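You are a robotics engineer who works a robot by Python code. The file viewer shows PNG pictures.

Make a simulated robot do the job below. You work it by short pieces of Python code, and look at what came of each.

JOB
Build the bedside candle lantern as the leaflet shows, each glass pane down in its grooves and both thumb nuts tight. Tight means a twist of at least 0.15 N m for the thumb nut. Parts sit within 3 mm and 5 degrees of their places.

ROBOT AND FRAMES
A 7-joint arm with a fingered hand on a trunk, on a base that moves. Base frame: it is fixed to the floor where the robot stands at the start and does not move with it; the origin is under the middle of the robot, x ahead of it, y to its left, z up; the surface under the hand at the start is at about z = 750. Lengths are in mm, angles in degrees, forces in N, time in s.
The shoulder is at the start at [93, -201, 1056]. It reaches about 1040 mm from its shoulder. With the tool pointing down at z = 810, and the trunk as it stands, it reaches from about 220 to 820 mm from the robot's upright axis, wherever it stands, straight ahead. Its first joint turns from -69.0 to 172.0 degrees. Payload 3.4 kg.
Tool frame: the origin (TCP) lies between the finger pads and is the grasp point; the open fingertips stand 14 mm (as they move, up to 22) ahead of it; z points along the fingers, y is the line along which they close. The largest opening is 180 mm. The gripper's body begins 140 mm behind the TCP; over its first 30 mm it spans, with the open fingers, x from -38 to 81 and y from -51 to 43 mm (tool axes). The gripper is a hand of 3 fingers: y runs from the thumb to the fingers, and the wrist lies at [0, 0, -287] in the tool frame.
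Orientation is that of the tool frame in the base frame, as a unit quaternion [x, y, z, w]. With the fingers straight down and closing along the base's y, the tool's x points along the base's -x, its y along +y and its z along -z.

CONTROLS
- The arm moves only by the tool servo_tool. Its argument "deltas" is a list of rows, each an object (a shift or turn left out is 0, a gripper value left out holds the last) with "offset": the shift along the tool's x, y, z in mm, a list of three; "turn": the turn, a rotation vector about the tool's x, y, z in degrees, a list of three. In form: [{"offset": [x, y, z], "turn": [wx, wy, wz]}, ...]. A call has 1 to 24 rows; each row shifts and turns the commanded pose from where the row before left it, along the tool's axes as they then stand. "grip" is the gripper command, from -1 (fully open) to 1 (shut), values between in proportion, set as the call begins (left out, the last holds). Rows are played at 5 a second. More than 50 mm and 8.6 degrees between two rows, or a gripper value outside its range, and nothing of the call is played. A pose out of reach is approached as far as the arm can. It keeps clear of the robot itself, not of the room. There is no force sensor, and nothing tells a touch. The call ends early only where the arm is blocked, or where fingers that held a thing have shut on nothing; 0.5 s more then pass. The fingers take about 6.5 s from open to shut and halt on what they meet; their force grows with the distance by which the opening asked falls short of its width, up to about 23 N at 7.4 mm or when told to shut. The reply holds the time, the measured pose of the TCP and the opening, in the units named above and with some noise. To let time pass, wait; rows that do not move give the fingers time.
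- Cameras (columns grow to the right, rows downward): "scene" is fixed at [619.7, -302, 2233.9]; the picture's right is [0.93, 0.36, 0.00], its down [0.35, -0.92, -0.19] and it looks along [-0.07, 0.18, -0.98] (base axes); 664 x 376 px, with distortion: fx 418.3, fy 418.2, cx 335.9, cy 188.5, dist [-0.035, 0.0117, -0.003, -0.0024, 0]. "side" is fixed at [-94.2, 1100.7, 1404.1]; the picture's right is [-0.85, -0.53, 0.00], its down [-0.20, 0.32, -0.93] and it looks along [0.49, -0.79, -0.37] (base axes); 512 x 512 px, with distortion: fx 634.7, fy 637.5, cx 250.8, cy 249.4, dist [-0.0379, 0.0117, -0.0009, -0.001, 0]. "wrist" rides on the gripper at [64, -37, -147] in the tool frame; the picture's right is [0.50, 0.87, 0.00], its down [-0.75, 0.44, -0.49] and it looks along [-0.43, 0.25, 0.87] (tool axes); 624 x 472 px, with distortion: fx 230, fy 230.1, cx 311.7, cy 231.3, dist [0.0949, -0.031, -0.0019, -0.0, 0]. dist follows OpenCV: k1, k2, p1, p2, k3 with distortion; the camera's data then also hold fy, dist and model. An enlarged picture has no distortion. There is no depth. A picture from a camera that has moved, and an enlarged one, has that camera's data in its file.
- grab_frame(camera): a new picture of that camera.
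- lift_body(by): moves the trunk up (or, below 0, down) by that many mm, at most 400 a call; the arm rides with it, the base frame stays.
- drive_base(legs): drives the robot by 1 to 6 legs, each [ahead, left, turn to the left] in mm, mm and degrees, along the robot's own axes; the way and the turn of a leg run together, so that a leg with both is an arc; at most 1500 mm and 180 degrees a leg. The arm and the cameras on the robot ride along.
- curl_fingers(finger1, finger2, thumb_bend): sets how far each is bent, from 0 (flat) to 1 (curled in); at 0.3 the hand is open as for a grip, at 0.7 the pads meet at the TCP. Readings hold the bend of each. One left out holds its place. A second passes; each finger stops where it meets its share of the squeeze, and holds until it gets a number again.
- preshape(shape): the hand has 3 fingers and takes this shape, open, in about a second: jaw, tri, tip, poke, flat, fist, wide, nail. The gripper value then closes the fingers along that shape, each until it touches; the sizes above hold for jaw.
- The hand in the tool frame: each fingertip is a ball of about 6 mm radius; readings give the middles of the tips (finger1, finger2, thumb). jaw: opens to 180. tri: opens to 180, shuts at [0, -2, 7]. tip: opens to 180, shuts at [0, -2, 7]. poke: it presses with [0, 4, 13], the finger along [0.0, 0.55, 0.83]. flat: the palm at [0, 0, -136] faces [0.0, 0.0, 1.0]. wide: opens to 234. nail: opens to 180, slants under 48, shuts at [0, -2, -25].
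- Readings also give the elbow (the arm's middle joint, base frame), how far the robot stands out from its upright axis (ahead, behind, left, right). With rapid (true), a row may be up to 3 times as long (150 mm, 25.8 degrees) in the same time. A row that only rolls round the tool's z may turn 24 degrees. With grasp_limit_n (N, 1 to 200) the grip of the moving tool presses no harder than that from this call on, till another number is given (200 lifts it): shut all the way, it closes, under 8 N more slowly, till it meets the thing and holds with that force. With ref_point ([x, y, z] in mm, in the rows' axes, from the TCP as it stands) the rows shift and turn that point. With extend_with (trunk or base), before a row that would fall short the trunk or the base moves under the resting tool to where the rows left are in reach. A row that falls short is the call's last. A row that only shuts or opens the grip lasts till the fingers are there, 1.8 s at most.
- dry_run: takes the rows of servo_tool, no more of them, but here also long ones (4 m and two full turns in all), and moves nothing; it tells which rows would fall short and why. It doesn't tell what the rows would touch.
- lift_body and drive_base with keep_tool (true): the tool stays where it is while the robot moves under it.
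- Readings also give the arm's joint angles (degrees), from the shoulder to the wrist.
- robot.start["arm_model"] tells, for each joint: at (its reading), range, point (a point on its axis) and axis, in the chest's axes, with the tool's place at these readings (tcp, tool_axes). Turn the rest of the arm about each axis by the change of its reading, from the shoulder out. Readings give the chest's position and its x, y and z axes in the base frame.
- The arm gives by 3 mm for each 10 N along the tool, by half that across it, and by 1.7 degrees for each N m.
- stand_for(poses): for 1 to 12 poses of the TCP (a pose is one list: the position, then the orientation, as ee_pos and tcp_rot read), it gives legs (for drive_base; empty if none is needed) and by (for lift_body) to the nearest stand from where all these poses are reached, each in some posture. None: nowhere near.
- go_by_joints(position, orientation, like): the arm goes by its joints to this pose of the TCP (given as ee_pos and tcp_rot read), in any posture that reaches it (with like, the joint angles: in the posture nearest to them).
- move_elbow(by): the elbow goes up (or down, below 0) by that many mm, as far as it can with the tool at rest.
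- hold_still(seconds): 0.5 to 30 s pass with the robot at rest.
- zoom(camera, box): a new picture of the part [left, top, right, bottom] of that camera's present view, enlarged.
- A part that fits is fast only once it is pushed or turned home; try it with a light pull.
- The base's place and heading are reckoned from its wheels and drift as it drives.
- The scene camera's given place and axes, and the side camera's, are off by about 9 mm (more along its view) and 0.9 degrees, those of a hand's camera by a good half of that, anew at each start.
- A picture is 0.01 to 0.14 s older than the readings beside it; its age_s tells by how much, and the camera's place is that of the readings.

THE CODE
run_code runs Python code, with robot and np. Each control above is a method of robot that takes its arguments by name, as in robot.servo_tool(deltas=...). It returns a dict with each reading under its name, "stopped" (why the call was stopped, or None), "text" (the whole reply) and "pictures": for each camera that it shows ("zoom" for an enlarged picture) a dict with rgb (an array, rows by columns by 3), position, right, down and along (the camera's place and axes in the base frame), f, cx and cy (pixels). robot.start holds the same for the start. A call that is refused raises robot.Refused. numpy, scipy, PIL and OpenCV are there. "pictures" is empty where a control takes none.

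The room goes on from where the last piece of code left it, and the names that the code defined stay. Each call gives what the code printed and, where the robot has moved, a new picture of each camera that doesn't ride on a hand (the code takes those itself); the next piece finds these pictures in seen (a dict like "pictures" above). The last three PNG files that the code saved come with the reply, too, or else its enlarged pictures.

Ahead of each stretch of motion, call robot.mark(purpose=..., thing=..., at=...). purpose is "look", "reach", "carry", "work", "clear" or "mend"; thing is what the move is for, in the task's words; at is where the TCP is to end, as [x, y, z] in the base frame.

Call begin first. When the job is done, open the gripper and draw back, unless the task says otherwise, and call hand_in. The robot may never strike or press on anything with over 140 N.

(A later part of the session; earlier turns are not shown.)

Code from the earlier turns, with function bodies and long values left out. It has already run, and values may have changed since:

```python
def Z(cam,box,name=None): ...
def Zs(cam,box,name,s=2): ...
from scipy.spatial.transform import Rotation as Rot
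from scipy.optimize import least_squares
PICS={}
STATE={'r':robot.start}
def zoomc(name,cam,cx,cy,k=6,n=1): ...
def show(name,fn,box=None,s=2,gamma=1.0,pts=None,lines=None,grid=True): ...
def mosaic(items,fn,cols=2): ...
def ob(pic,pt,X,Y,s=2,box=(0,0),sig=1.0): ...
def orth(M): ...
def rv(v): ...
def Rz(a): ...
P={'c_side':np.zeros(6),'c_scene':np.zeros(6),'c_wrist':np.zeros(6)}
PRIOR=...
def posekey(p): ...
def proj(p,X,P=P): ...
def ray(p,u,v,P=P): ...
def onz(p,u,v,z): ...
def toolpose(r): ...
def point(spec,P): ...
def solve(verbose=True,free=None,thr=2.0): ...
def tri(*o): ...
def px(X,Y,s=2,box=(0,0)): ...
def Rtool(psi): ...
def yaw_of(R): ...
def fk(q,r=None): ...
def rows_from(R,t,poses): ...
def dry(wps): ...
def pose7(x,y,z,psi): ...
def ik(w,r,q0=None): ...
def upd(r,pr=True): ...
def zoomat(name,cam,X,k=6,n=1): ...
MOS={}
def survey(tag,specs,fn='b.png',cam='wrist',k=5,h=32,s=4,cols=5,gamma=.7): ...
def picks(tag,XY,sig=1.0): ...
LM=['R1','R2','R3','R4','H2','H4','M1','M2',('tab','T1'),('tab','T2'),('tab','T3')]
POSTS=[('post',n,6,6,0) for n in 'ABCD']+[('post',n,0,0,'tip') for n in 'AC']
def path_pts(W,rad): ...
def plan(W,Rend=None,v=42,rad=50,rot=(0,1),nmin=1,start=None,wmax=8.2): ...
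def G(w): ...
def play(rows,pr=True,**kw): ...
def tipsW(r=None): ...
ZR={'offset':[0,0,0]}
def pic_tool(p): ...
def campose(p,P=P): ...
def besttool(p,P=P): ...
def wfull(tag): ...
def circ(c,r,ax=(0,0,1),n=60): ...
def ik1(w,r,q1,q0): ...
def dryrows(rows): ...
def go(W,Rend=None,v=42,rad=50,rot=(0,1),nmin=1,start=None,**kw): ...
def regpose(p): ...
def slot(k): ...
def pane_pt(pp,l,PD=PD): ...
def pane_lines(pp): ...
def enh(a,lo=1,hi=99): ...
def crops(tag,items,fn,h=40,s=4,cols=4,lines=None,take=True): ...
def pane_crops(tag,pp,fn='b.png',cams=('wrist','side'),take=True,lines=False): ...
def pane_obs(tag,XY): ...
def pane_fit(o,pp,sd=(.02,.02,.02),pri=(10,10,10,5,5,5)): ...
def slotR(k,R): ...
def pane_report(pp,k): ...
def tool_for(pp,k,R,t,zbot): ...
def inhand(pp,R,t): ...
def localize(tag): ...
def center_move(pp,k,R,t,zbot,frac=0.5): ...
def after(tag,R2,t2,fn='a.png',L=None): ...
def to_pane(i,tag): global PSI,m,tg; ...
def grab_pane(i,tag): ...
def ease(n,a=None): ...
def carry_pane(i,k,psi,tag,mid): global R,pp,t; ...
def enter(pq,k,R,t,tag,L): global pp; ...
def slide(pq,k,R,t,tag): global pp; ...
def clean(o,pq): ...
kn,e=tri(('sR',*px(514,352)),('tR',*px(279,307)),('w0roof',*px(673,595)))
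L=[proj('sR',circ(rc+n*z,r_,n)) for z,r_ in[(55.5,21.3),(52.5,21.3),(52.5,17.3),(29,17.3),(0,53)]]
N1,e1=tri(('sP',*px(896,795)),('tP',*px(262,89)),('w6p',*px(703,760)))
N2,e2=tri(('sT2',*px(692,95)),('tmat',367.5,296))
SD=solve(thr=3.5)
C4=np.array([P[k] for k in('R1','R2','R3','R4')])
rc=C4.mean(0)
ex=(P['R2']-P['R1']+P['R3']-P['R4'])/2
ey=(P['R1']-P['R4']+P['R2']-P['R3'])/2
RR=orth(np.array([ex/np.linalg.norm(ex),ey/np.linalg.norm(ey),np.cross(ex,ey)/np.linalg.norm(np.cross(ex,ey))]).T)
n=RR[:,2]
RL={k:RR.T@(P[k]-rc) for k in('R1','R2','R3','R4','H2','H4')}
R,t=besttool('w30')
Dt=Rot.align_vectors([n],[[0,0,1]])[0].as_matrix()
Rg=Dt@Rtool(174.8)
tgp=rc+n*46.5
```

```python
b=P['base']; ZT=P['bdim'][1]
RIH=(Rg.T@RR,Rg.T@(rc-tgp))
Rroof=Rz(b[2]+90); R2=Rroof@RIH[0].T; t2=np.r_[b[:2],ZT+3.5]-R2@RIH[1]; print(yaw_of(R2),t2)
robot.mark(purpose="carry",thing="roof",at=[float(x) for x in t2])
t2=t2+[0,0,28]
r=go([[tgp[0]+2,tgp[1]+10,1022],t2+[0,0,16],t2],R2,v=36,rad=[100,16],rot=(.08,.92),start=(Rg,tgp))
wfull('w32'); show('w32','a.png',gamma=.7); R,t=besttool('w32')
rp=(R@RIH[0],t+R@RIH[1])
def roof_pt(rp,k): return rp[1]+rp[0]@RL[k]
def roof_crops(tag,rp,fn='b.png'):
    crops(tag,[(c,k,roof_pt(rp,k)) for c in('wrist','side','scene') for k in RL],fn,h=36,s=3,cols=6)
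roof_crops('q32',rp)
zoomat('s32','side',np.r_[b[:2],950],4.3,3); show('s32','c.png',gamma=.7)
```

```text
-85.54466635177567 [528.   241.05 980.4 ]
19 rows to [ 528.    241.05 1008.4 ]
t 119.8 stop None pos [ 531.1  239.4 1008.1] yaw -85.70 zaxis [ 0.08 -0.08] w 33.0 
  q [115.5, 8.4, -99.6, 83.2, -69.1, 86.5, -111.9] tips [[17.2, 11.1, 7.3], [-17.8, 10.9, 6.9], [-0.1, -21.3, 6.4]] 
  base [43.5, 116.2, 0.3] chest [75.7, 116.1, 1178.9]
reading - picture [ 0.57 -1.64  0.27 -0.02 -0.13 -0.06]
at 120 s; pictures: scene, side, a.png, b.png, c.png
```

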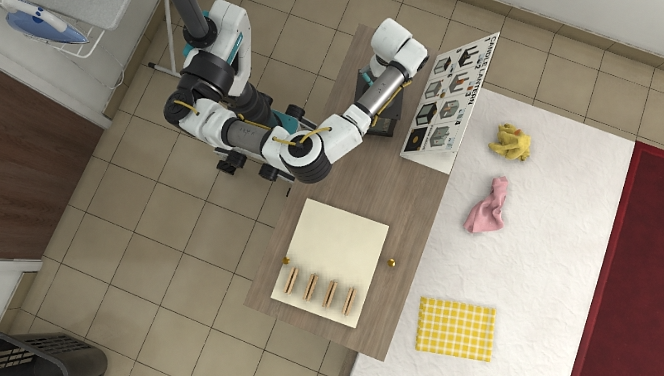

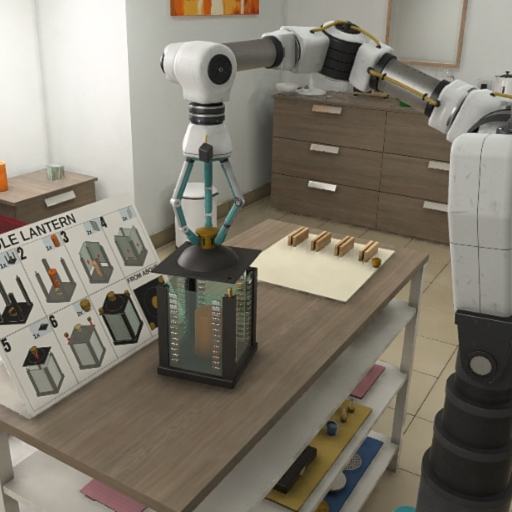

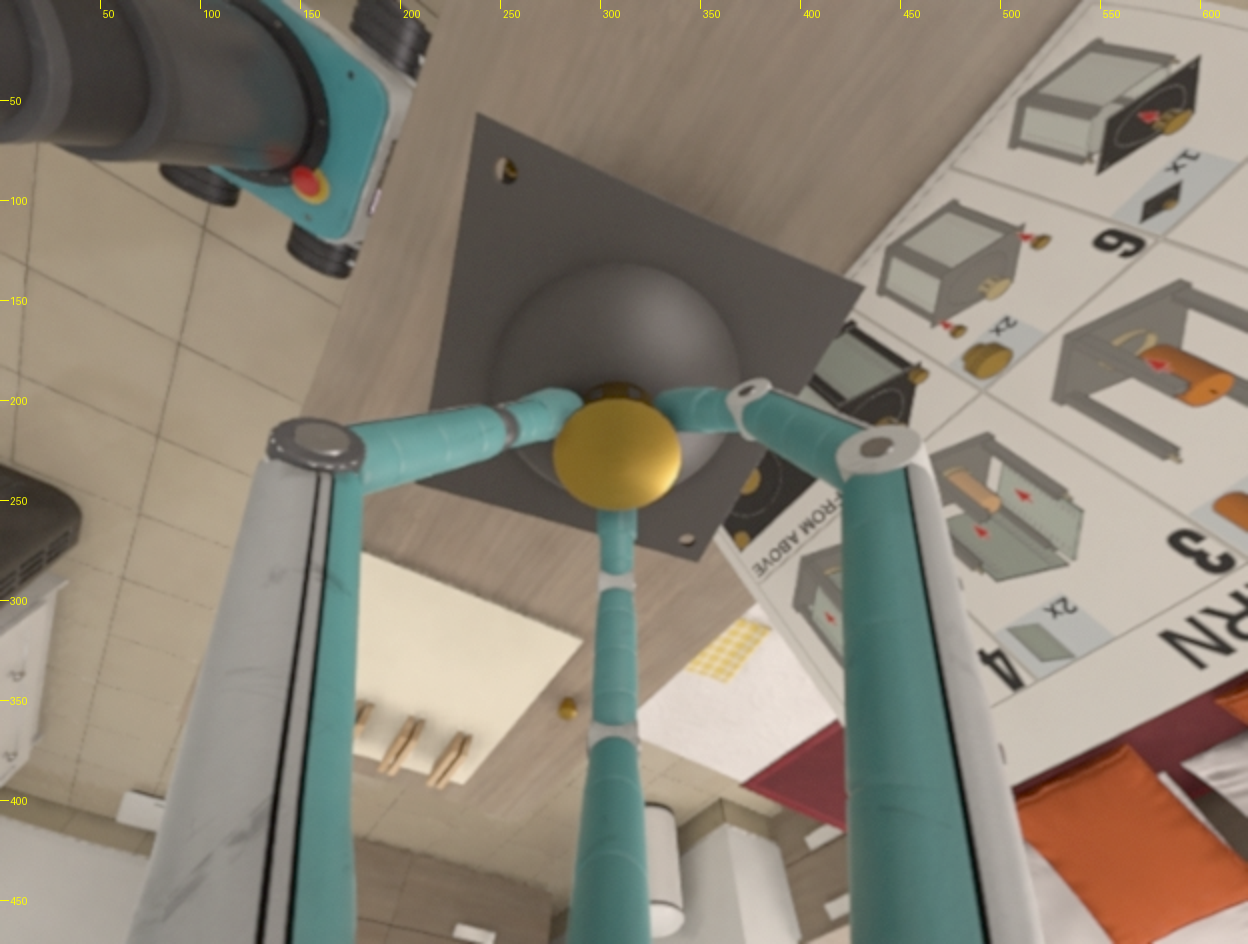

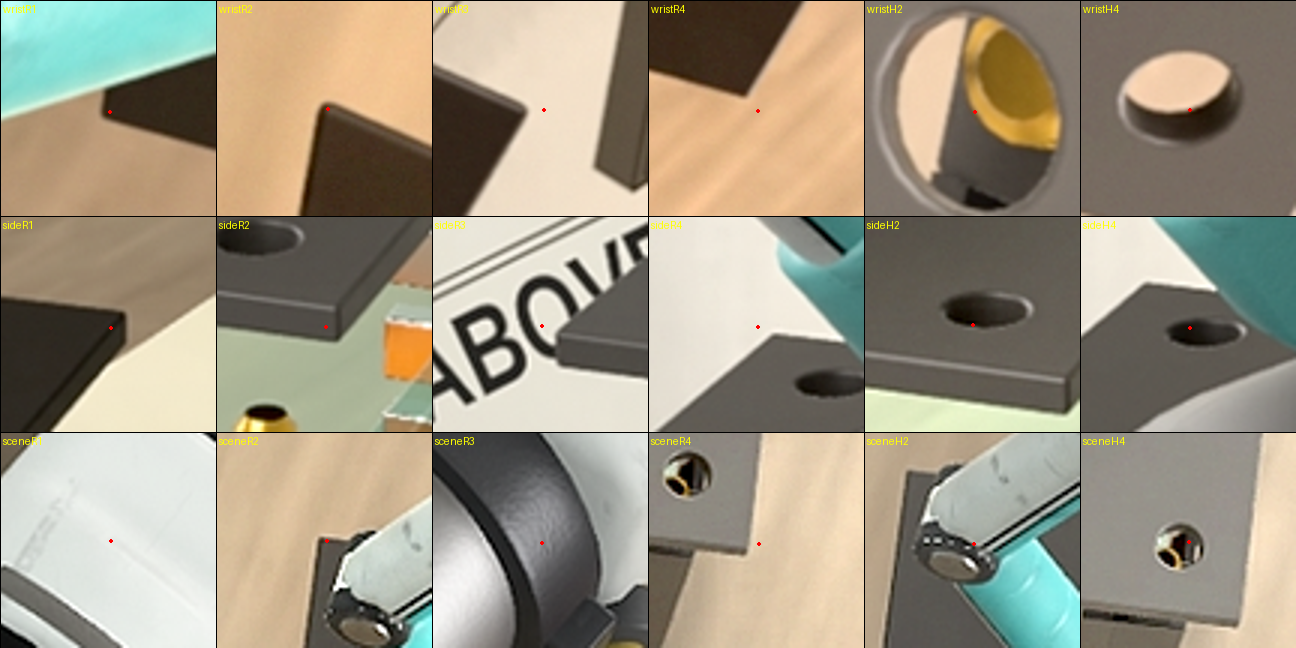

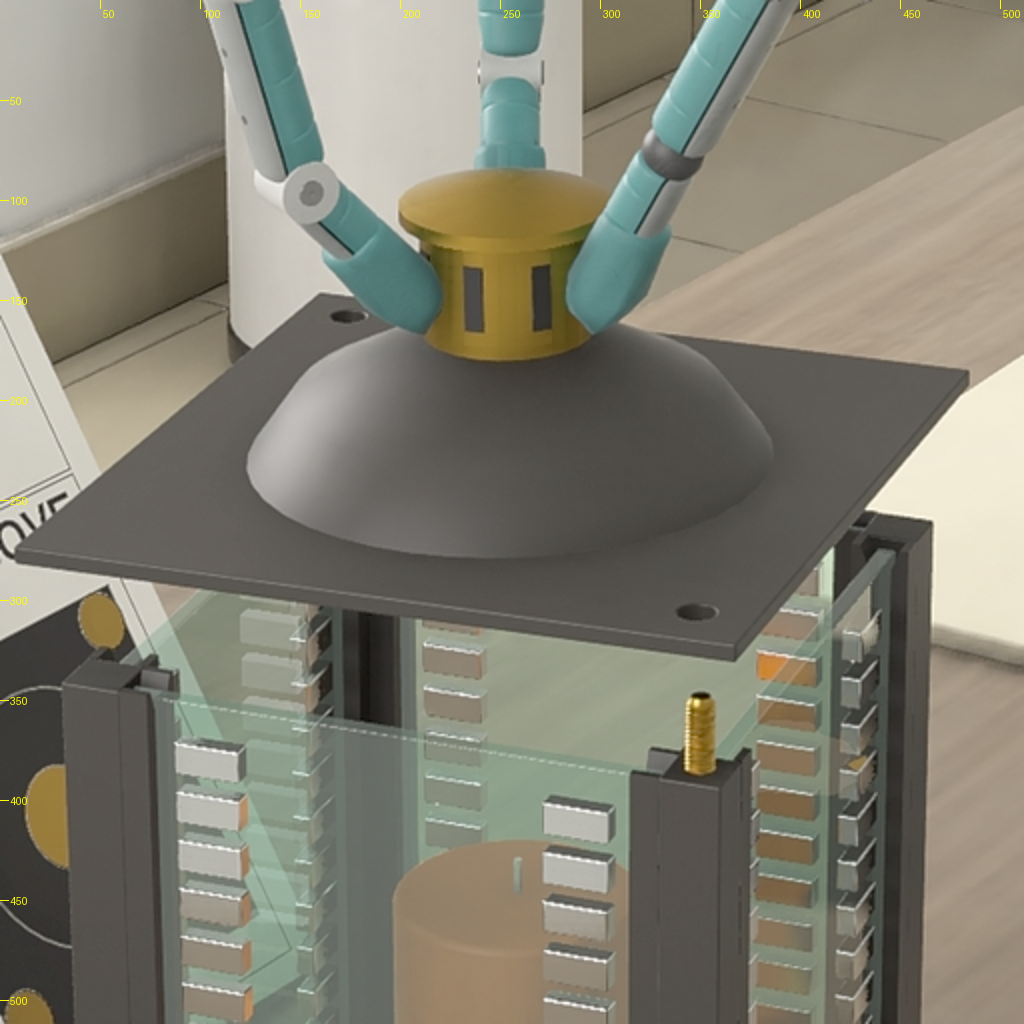

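```python
def roof_fit(tag,wtag,XY,rp,fixed=()):
    items,w,cols,s=MOS[tag]; o=[]; fx=[]
    for q in XY:
        X,Y=q[:2]; nm,lab,box,_=items[int(Y//w)*cols+int(X//w)]; o.append((nm,lab,np.array(px(X%w,Y%w,s,box[:2])),{'wrist':1.,'side':.7,'scene':.6}[PICS[nm]['cam']]))
    for X,Y,sp in fixed:
        nm,lab,box,_=items[int(Y//w)*cols+int(X//w)]; fx.append((nm,point(sp,P),np.array(px(X%w,Y%w,s,box[:2])),1.))
    k=posekey(PICS[wtag]); p0=PRIOR[k]
    def mk(x): return rv(x[3:6])@rp[0],rp[1]+x[:3]
    def f(x):
        P[k]=x[6:].copy(); q=mk(x)
        return np.concatenate([(proj(n_,roof_pt(q,l))-uv)/s_ for n_,l,uv,s_ in o]+[(proj(n_,X)-uv)/s_ for n_,X,uv,s_ in fx]+[(x[6:]-p0[0])/p0[1]])
    sol=least_squares(f,np.r_[np.zeros(6),P[k]]); f(sol.x); q=mk(sol.x); print('res',sol.fun.round(1))
    print('A',roof_pt(q,'H2')-point(('post','A',0,0,0),P),'C',roof_pt(q,'H4')-point(('post','C',0,0,0),P),'rot',np.degrees(Rot.from_matrix(q[0]@Rroof.T).as_rotvec()))
    return q
rq=roof_fit('q32','w32',[(100,118),(322,104),(528,110),(746,98),(971,111),(1180,99),(125,314),(337,305),(556,338),(772,333),(988,309),(1207,333),(320,538),(747,551),(1179,546)],rp,fixed=[(1016,73,('post','A',0,0,'tip'))])
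R,t=besttool('w32'); RIH=inhand(rq,R,t); print(t,RIH[1])
```

```text
res [-0.6  0.2 -0.2 -0.  -0.4  0.4  0.6 -0.2 -0.2 -0.2  0.4 -0.1  0.7 -1.3  0.5  1.6  0.4 -1.7  0.9  1.2 -1.2  0.1 -0.4  0.7  0.6  0.1  1.5 -0.8  0.6  0.5  0.6
  0.  -0.6 -0.5  0.6 -0.4  0.3 -0.1]
A [ 2.01 -1.2  32.98] C [ 1.63 -2.2  30.35] rot [-0.34  1.07 -0.29]
[ 529.94  239.54 1008.54] [-0.17 -0.15 46.71]
at 120 s; pictures: none, as the robot has not moved
```

```python
def roof_tool(h):
    R2=Rroof@RIH[0].T; return R2,np.r_[b[:2],ZT+h]-R2@RIH[1]
R2,t2=roof_tool(22.5)
r=go([t2],R2,v=5,start=(R,t))
wfull('w33'); k=posekey(PICS['w33']); P[k][:3]=t2-pic_tool(PICS['w33'])[1]; R,t=besttool('w33')
rp=(R@RIH[0],t+R@RIH[1]); roof_crops('q33',rp)
```

```text
2 rows to [527.29 241.06 999.6 ]
t 120.6 stop None pos [527.7 241.5 998.2] yaw -85.79 zaxis [0.96 0.36] w 33.0 
  q [115.1, 8.7, -99.8, 85.2, -70.5, 84.8, -110.3] tips [[18.1, 11.1, 5.2], [-17.8, 10.9, 6.9], [-0.1, -21.3, 6.4]] 
  base [43.6, 116.2, 0.3] chest [75.6, 116.2, 1178.9]
reading - picture [ 0.47 -0.59 -1.63  0.06  0.04 -0.07]
at 121 s; pictures: scene, side, b.png
```

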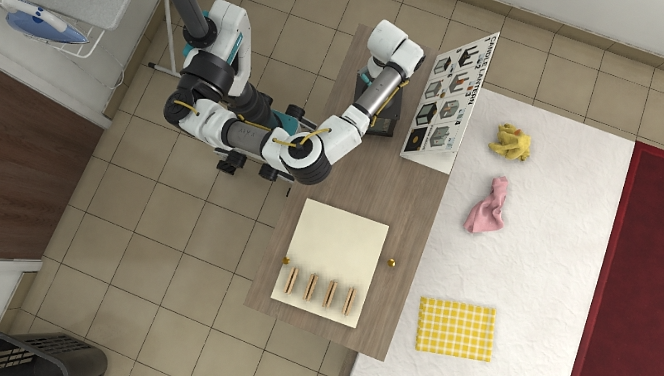

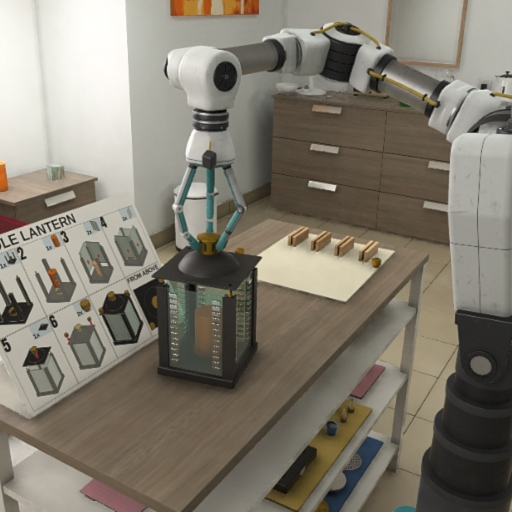

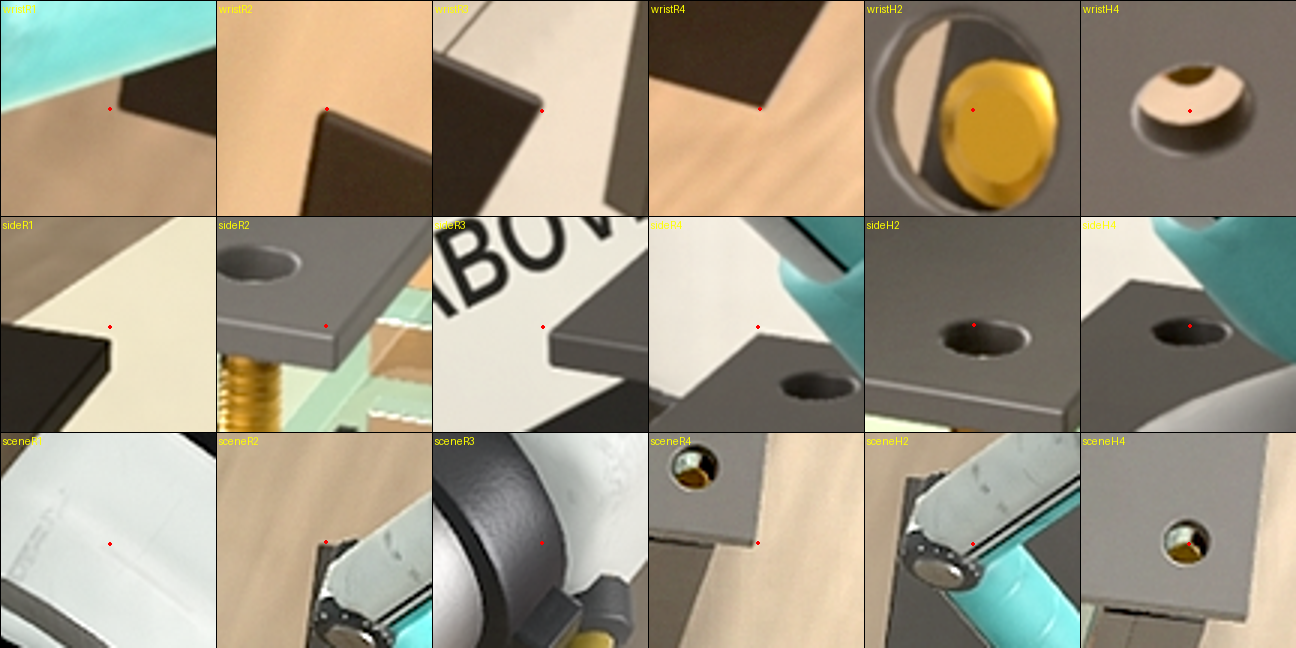

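```python
rq=roof_fit('q33','w33',[(116,109),(322,111),(544,103),(763,108),(969,112),(1193,108),(111,340),(334,335),(549,334),(757,334),(985,338),(1191,332),(320,543),(754,543),(1186,541)],rp,fixed=[(995,137,('post','A',0,0,'tip'))])
R,t=besttool('w33'); RIH=inhand(rq,R,t); print(t,RIH[1])
eA=roof_pt(rq,'H2')-point(('post','A',0,0,0),P); eC=roof_pt(rq,'H4')-point(('post','C',0,0,0),P); e=(eA+eC)/2
assert np.linalg.norm(e[:2])<1.6 and np.linalg.norm((eA-eC)[:2])<1.5
dy=np.degrees(Rot.from_matrix(rq[0]@Rroof.T).as_rotvec())[2]
R2=Rz(-dy)@R; t1=t-[e[0],e[1],.5]
r=play(rows_from(R,t,[(R2,t1-[0,0,d]) for d in(0,1.5,4,7.5,11.5,15,e[2]-.5-3.7)]))
wfull('w34'); show('w34','a.png',gamma=.7); zoomat('s34','side',np.r_[b[:2],950],4.3,3); show('s34','c.png',gamma=.7)
```

```text
res [-0.  -0.4 -0.4  0.2 -0.3  0.4  0.4 -0.2 -0.5 -0.3  0.2  0.4  0.8 -0.5  0.4  1.  -0.2 -0.3  0.9  0.3 -1.3 -0.7  0.2  0.7  0.6  0.4  1.3 -1.4  0.5  0.5  0.7
 -0.1 -0.5 -0.5 -0.1  0.1 -0.2  0.1]
A [-0.61  0.63 22.07] C [-0.74  0.01 21.8 ] rot [ 0.3  -0.18 -0.15]
[526.69 241.12 998.91] [-0.11 -0.22 46.81]
t 122.4 stop None pos [527.1 240.7 979.7] yaw -85.22 zaxis [0.89 0.12] w 32.9 
  q [113.7, 8.5, -100.6, 85.7, -71.8, 83.7, -110.2] tips [[18.1, 11.1, 5.2], [-18.5, 9.8, 7.2], [-0.1, -21.3, 6.4]] 
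  base [43.5, 116.2, 0.3] chest [75.6, 116.1, 1179.0]
reading - picture [-0.55 -0.21 -2.01  0.08  0.11  0.1 ]
at 122 s; pictures: scene, side, a.png, c.png
```

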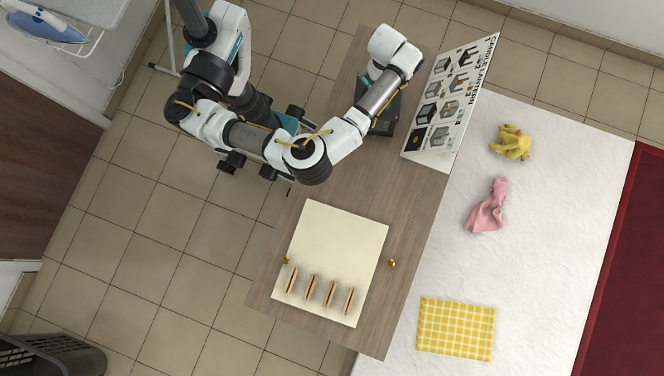

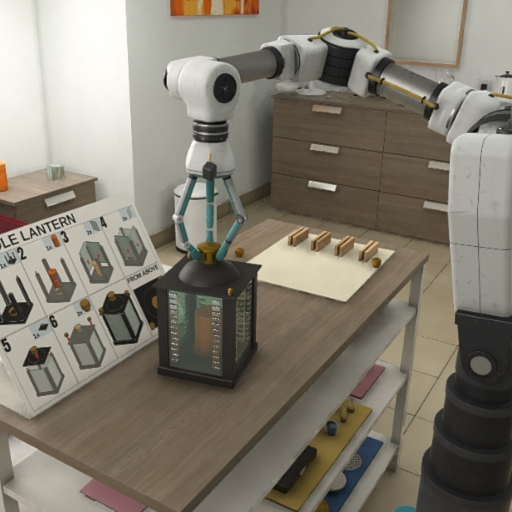

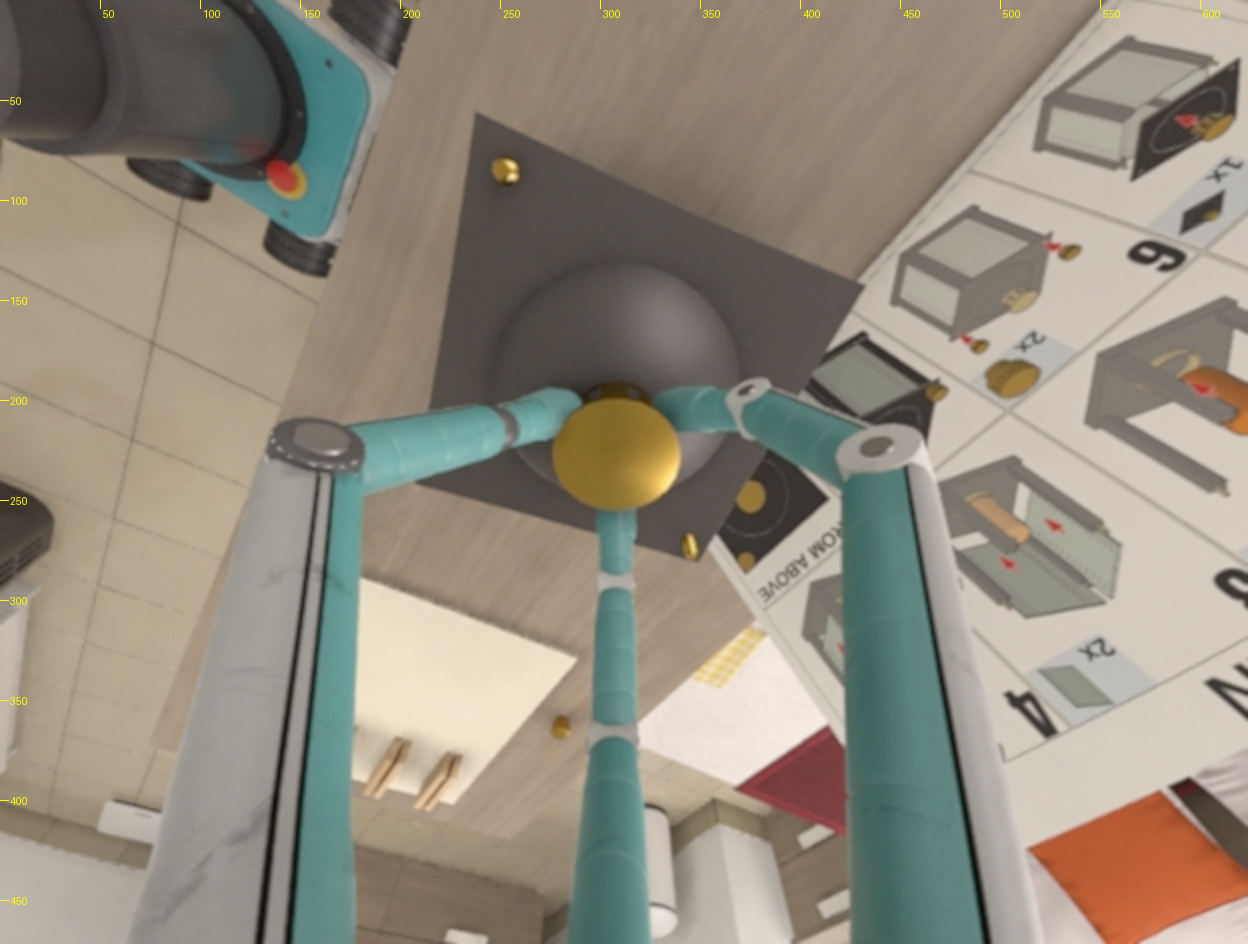

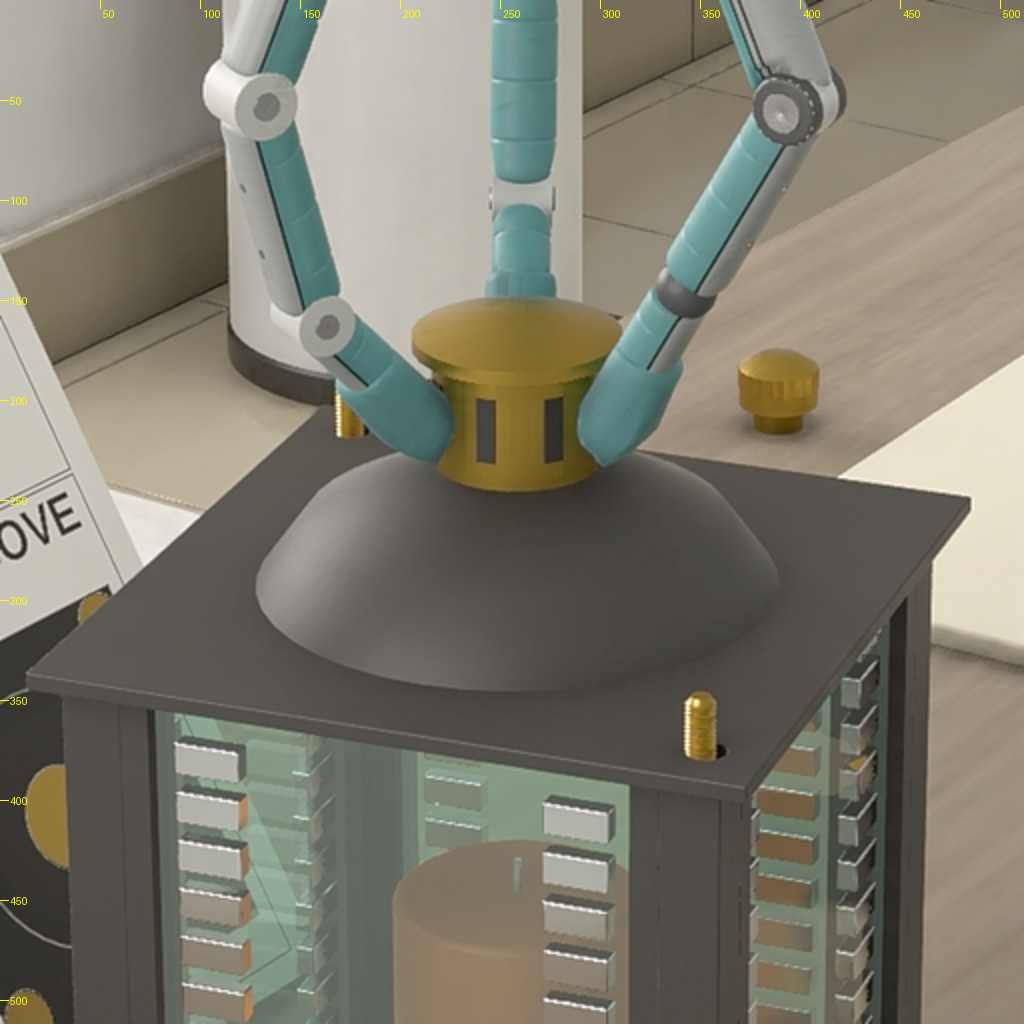

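```python
R,t=toolpose(STATE['r'])
robot.mark(purpose="clear",thing="roof",at=[float(t[0]),float(t[1]),1030.])
r=play([ZR],grip=G(56))
N1,e1=tri(('sN1',259.7,244.5),('tP',*px(262,89)),('w6p',*px(703,760))); N2,e2=tri(('sT2',*px(692,95)),('tmat',367.5,296)); print(N1,e1,N2,e2)
tg=N2+[0,0,1.0]
robot.mark(purpose="reach",thing="thumb nut 1",at=[float(x) for x in tg])
R,t=toolpose(STATE['r'])
r=go([[t[0],t[1],1050],[640,20,1010],tg+[0,0,90],tg+[0,0,32]],238,v=46,rad=[35,100,40],rot=(.12,.9))
wfull('w35'); show('w35','a.png'); zoomat('w35n','wrist',N2,4,3); 
zoomat('s35n','side',N2+[0,0,15],6,3)
def nut_lines(c,ax=(0,0,1)):
    ax=np.array(ax,float); return [circ(c,12.7,ax),circ(c-ax*11.9,12.7,ax),circ(c-ax*19.6,8,ax)]
mosaic([('w35n',dict(box=[162,86,462,386],s=2.2,lines=[proj('w35n',l) for l in nut_lines(N2)])),('s35n',dict(box=[156,156,356,356],s=3.3,lines=[proj('s35n',l) for l in nut_lines(N2)]))],'b.png')
rp=(Rroof,np.r_[b[:2],ZT+3.5]); crops('q35',[(c,k,roof_pt(rp,k)) for c in('side','scene') for k in('R1','R2','R3','R4')],'c.png',h=30,s=5)
```

```text
t 123.6 stop None pos [527.3 241.1 979.6] yaw -85.22 zaxis [0.8 0.2] w 56.5 
  q [113.7, 8.4, -100.6, 85.6, -71.8, 83.8, -110.3] tips [[29.6, 17.2, 6.6], [-30.1, 16.9, 6.7], [0.1, -33.5, 7.1]] 
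  base [43.5, 116.2, 0.3] chest [75.3, 116.0, 1179.0]
[ 433.01 -365.09  778.81] [0.15 0.43 0.31] [ 771.55 -238.23  770.74] [0.07 0.07]
19 rows to [ 771.55 -238.23  803.74]
t 127.8 stop None pos [ 772.5 -238.4  803.5] yaw -121.85 zaxis [0.36 0.07] w 57.0 
  q [93.9, 35.9, -107.6, 39.8, -76.5, 77.4, -145.5] tips [[29.6, 17.2, 6.6], [-30.1, 16.9, 6.7], [0.1, -33.5, 7.1]] 
  base [43.6, 116.2, 0.3] chest [76.0, 112.5, 1179.6]
reading - picture [-0.74 -1.06 -1.75 -0.04  0.11  0.13]
at 128 s; pictures: scene, side, a.png, b.png, c.png
```

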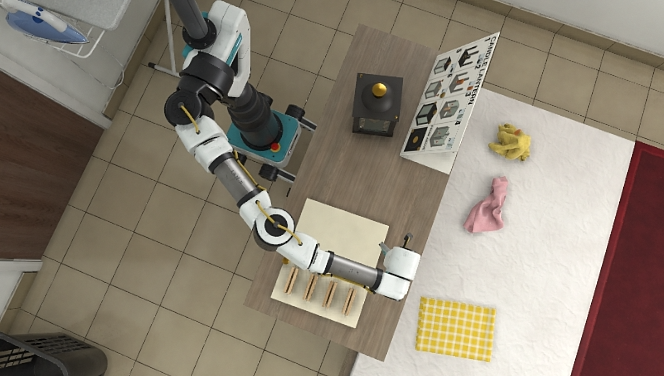

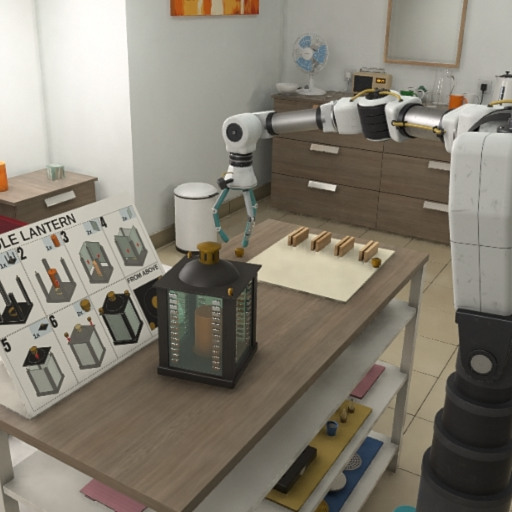

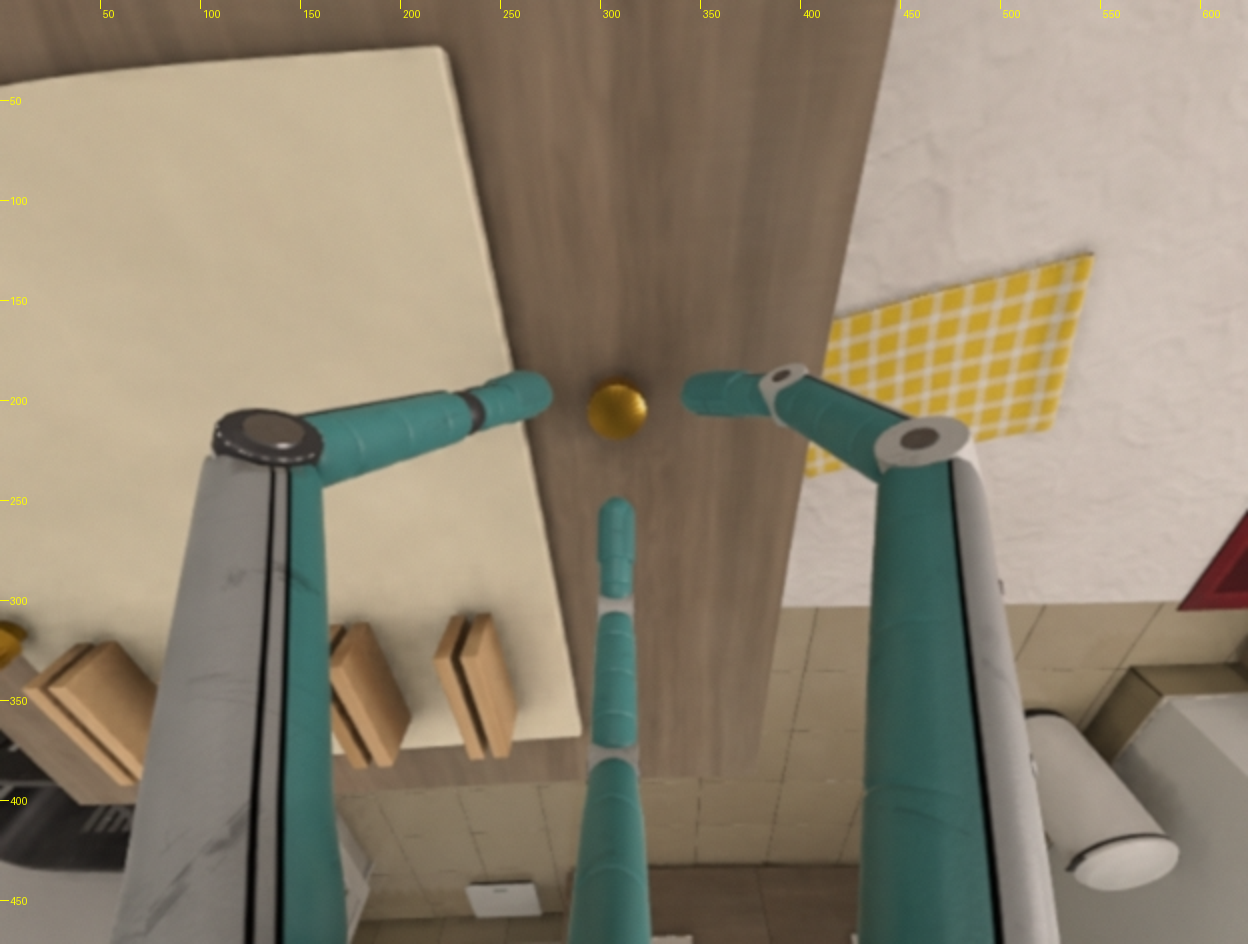

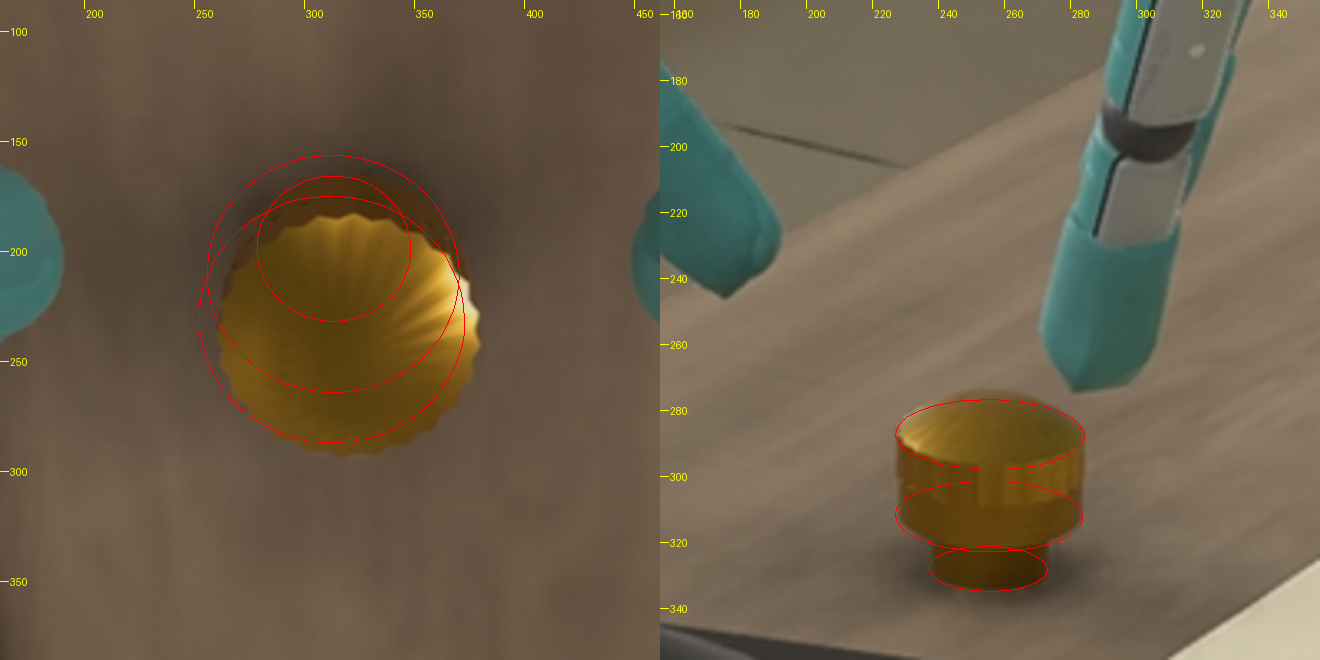

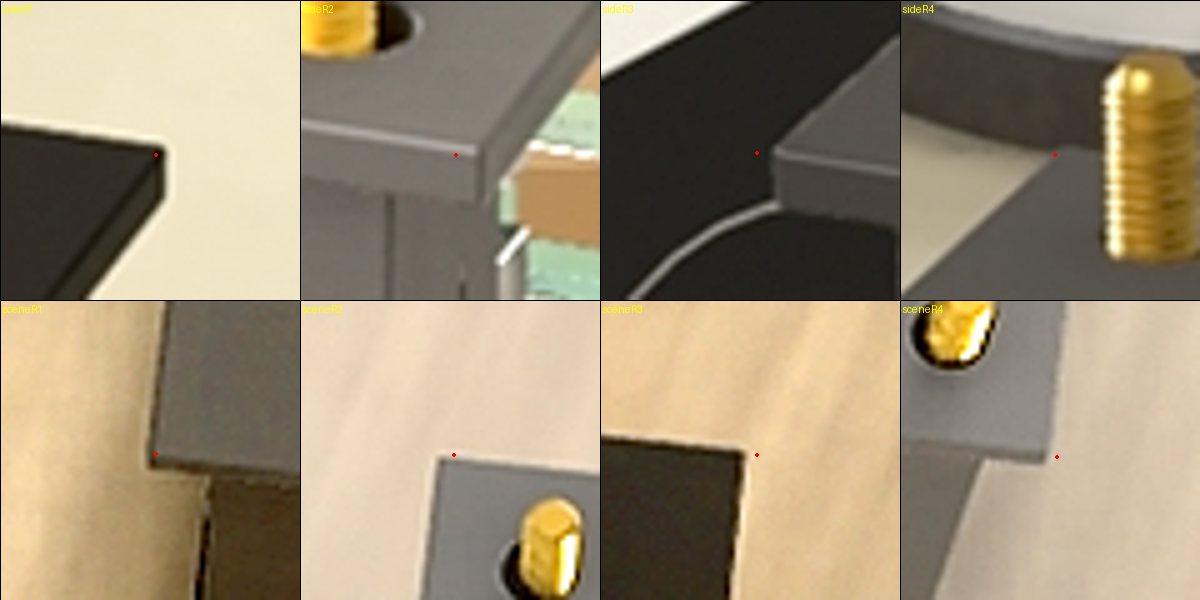

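```python
rq=roof_fit('q35','w35',[(165,147),(481,148),(773,149),(1059,148),(149,462),(440,457),(745,451),(1046,455)],rp)
ROOF=rq
for i in '1234': P['Q'+i]=roof_pt(ROOF,'R'+i)
R,t=besttool('w35'); uv=proj('w35n',N2)+np.array([348.5-332.5,334.5-319.5])/2.2
c=onz('w35n',*uv,N2[2]); print(c,t)
Rg=Rtool(238); tgp=np.r_[c[:2],N2[2]+0.8]
r=go([tgp+[0,0,18],tgp],Rg,v=12,rad=6,rot=(0,.4),start=(R,t),grip=G(42))
r=play([ZR],grip=1,grasp_limit_n=12)
wfull('w36'); zoomat('w36n','wrist',N2,4,3); zoomat('s36n','side',N2+[0,0,15],6,3)
mosaic([('w36n',dict(box=[162,86,462,386],s=2.2,gamma=.7)),('s36n',dict(box=[156,156,356,356],s=3.3,gamma=.7,lines=[proj('s36n',l) for l in nut_lines(N2)]))],'b.png')
```

```text
res [ 0.6  0.1  0.2  0.1  0.9 -0.3  0.7  0.5  0.4 -1.2  0.6  0.4  0.3  0.2  2.2 -0.3  0.   0.   0.   0.   0.   0. ]
A [-1.02 -0.72  4.2 ] C [-0.45 -0.16  4.04] rot [ 0.03 -0.06  0.28]
[ 773.02 -239.83  770.74] [ 772.87 -237.87  804.38]
4 rows to [ 773.02 -239.83  771.54]
t 129.1 stop None pos [ 772.3 -241.4  770.1] yaw -121.95 zaxis [-0.26 -0.01] w 39.8 
  q [90.6, 34.6, -107.3, 36.6, -76.3, 75.5, -147.2] tips [[23.2, 14.0, 8.4], [-22.5, 13.6, 8.7], [-0.4, -27.8, 8.1]] 
  base [43.5, 116.2, 0.3] chest [75.9, 112.5, 1179.6]
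t 131.3 stop None pos [ 770.6 -239.6  770.9] yaw -121.85 zaxis [-0.26 -0.01] w 20.5 
  q [90.7, 34.6, -107.3, 36.8, -76.3, 75.5, -147.1] tips [[13.7, 9.7, 7.2], [-12.6, 6.7, 7.6], [-0.2, -15.3, 6.3]] 
  base [43.5, 116.2, 0.3] chest [76.0, 112.5, 1179.6]
reading - picture [-0.93  0.04 -1.42  0.08  0.02  0.05]
at 131 s; pictures: scene, side, b.png
```

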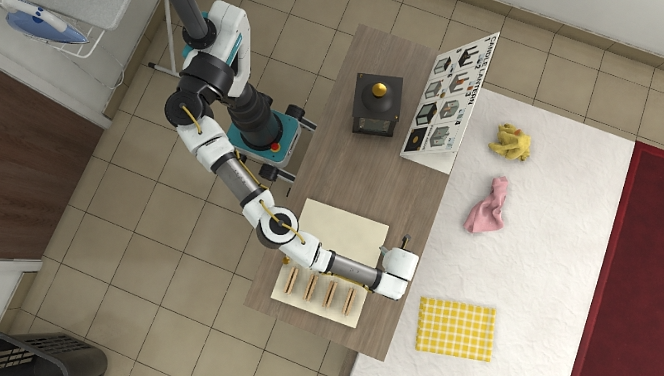

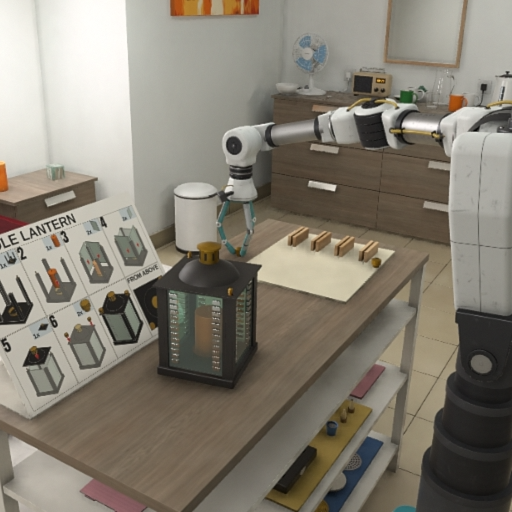

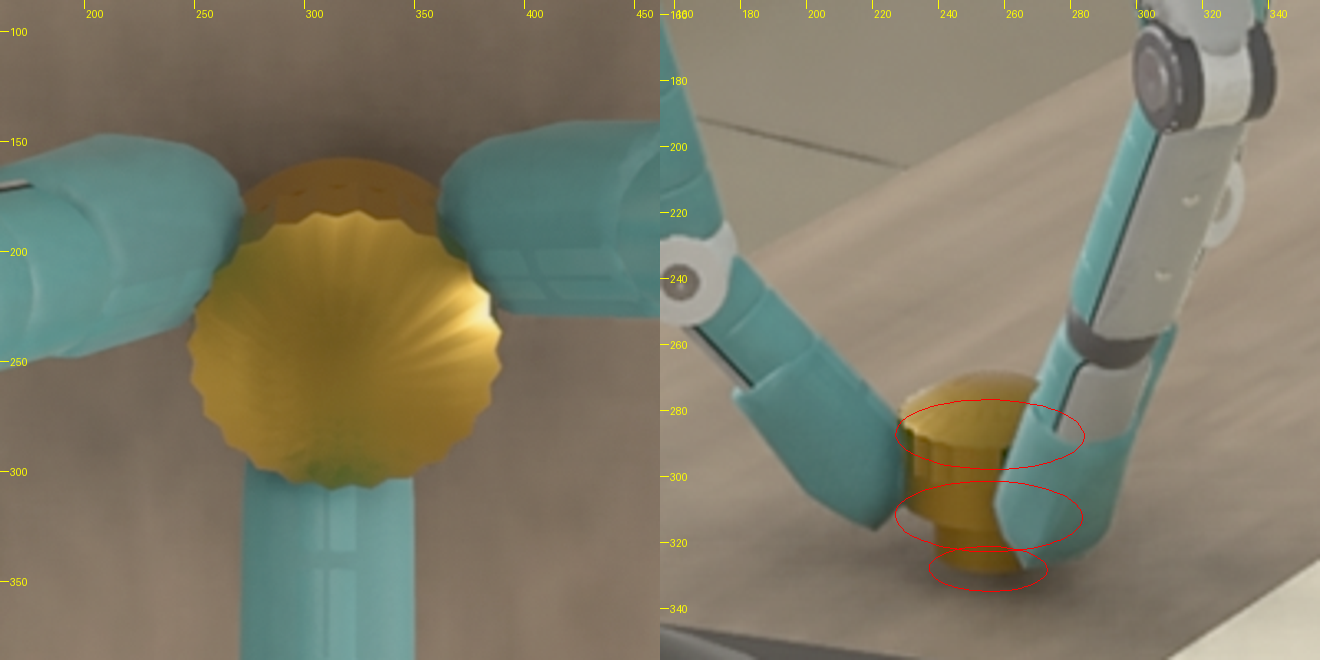

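```python
ST=point(('post','C',0,0,'tip'),P); print(ST)
robot.mark(purpose="carry",thing="thumb nut 1",at=[float(ST[0]),float(ST[1]),float(ST[2]+16)])
t2=ST+[0,0,30]
r=go([tgp+[-5,10,130],ST+[15,-40,75],t2+[0,0,12],t2],312,v=44,rad=[90,50,8],rot=(.08,.92),start=(Rg,tgp))
def nut_view(tag,c,fn='b.png',take=True,ax=(0,0,1),lines=True):
    if take:
        zoomat('wn'+tag,'wrist',c,4,3); zoomat('sn'+tag,'side',c-[0,0,12],6,3)
    L=nut_lines(c,ax) if lines else []
    mosaic([('wn'+tag,dict(box=[202,126,422,346],s=3,gamma=.7,lines=[proj('wn'+tag,l) for l in L[:2]])),('sn'+tag,dict(box=[174,174,339,339],s=4,gamma=.7,lines=[proj('sn'+tag,l) for l in L]))],fn)
wfull('w37'); show('w37','a.png',gamma=.7); R,t=besttool('w37')
LQ=['Q1','Q2','Q3','Q4',('post','A',0,0,'tip'),('post','C',0,0,'tip'),'M1','M2',('tab','T2'),('tab','T3')]
survey('w37',LQ,fn='c.png',h=40,cols=4)
nut_view('37',t+[0,0,1.7])
```

```text
[605.97 194.89 946.57]
18 rows to [605.97 194.89 976.57]
t 136.1 stop None pos [607.  194.3 975. ] yaw -48.16 zaxis [-0.35 -0.22] w 20.6 
  q [110.0, 11.7, -100.3, 74.4, -73.8, 87.5, -160.9] tips [[14.3, 7.7, 6.1], [-12.8, 7.8, 7.1], [-0.2, -15.3, 6.3]] 
  base [43.5, 116.2, 0.3] chest [76.1, 115.7, 1179.7]
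reading - picture [ 0.09 -1.15 -1.95 -0.1   0.02  0.04]
at 136 s; pictures: scene, side, a.png, c.png, b.png
```

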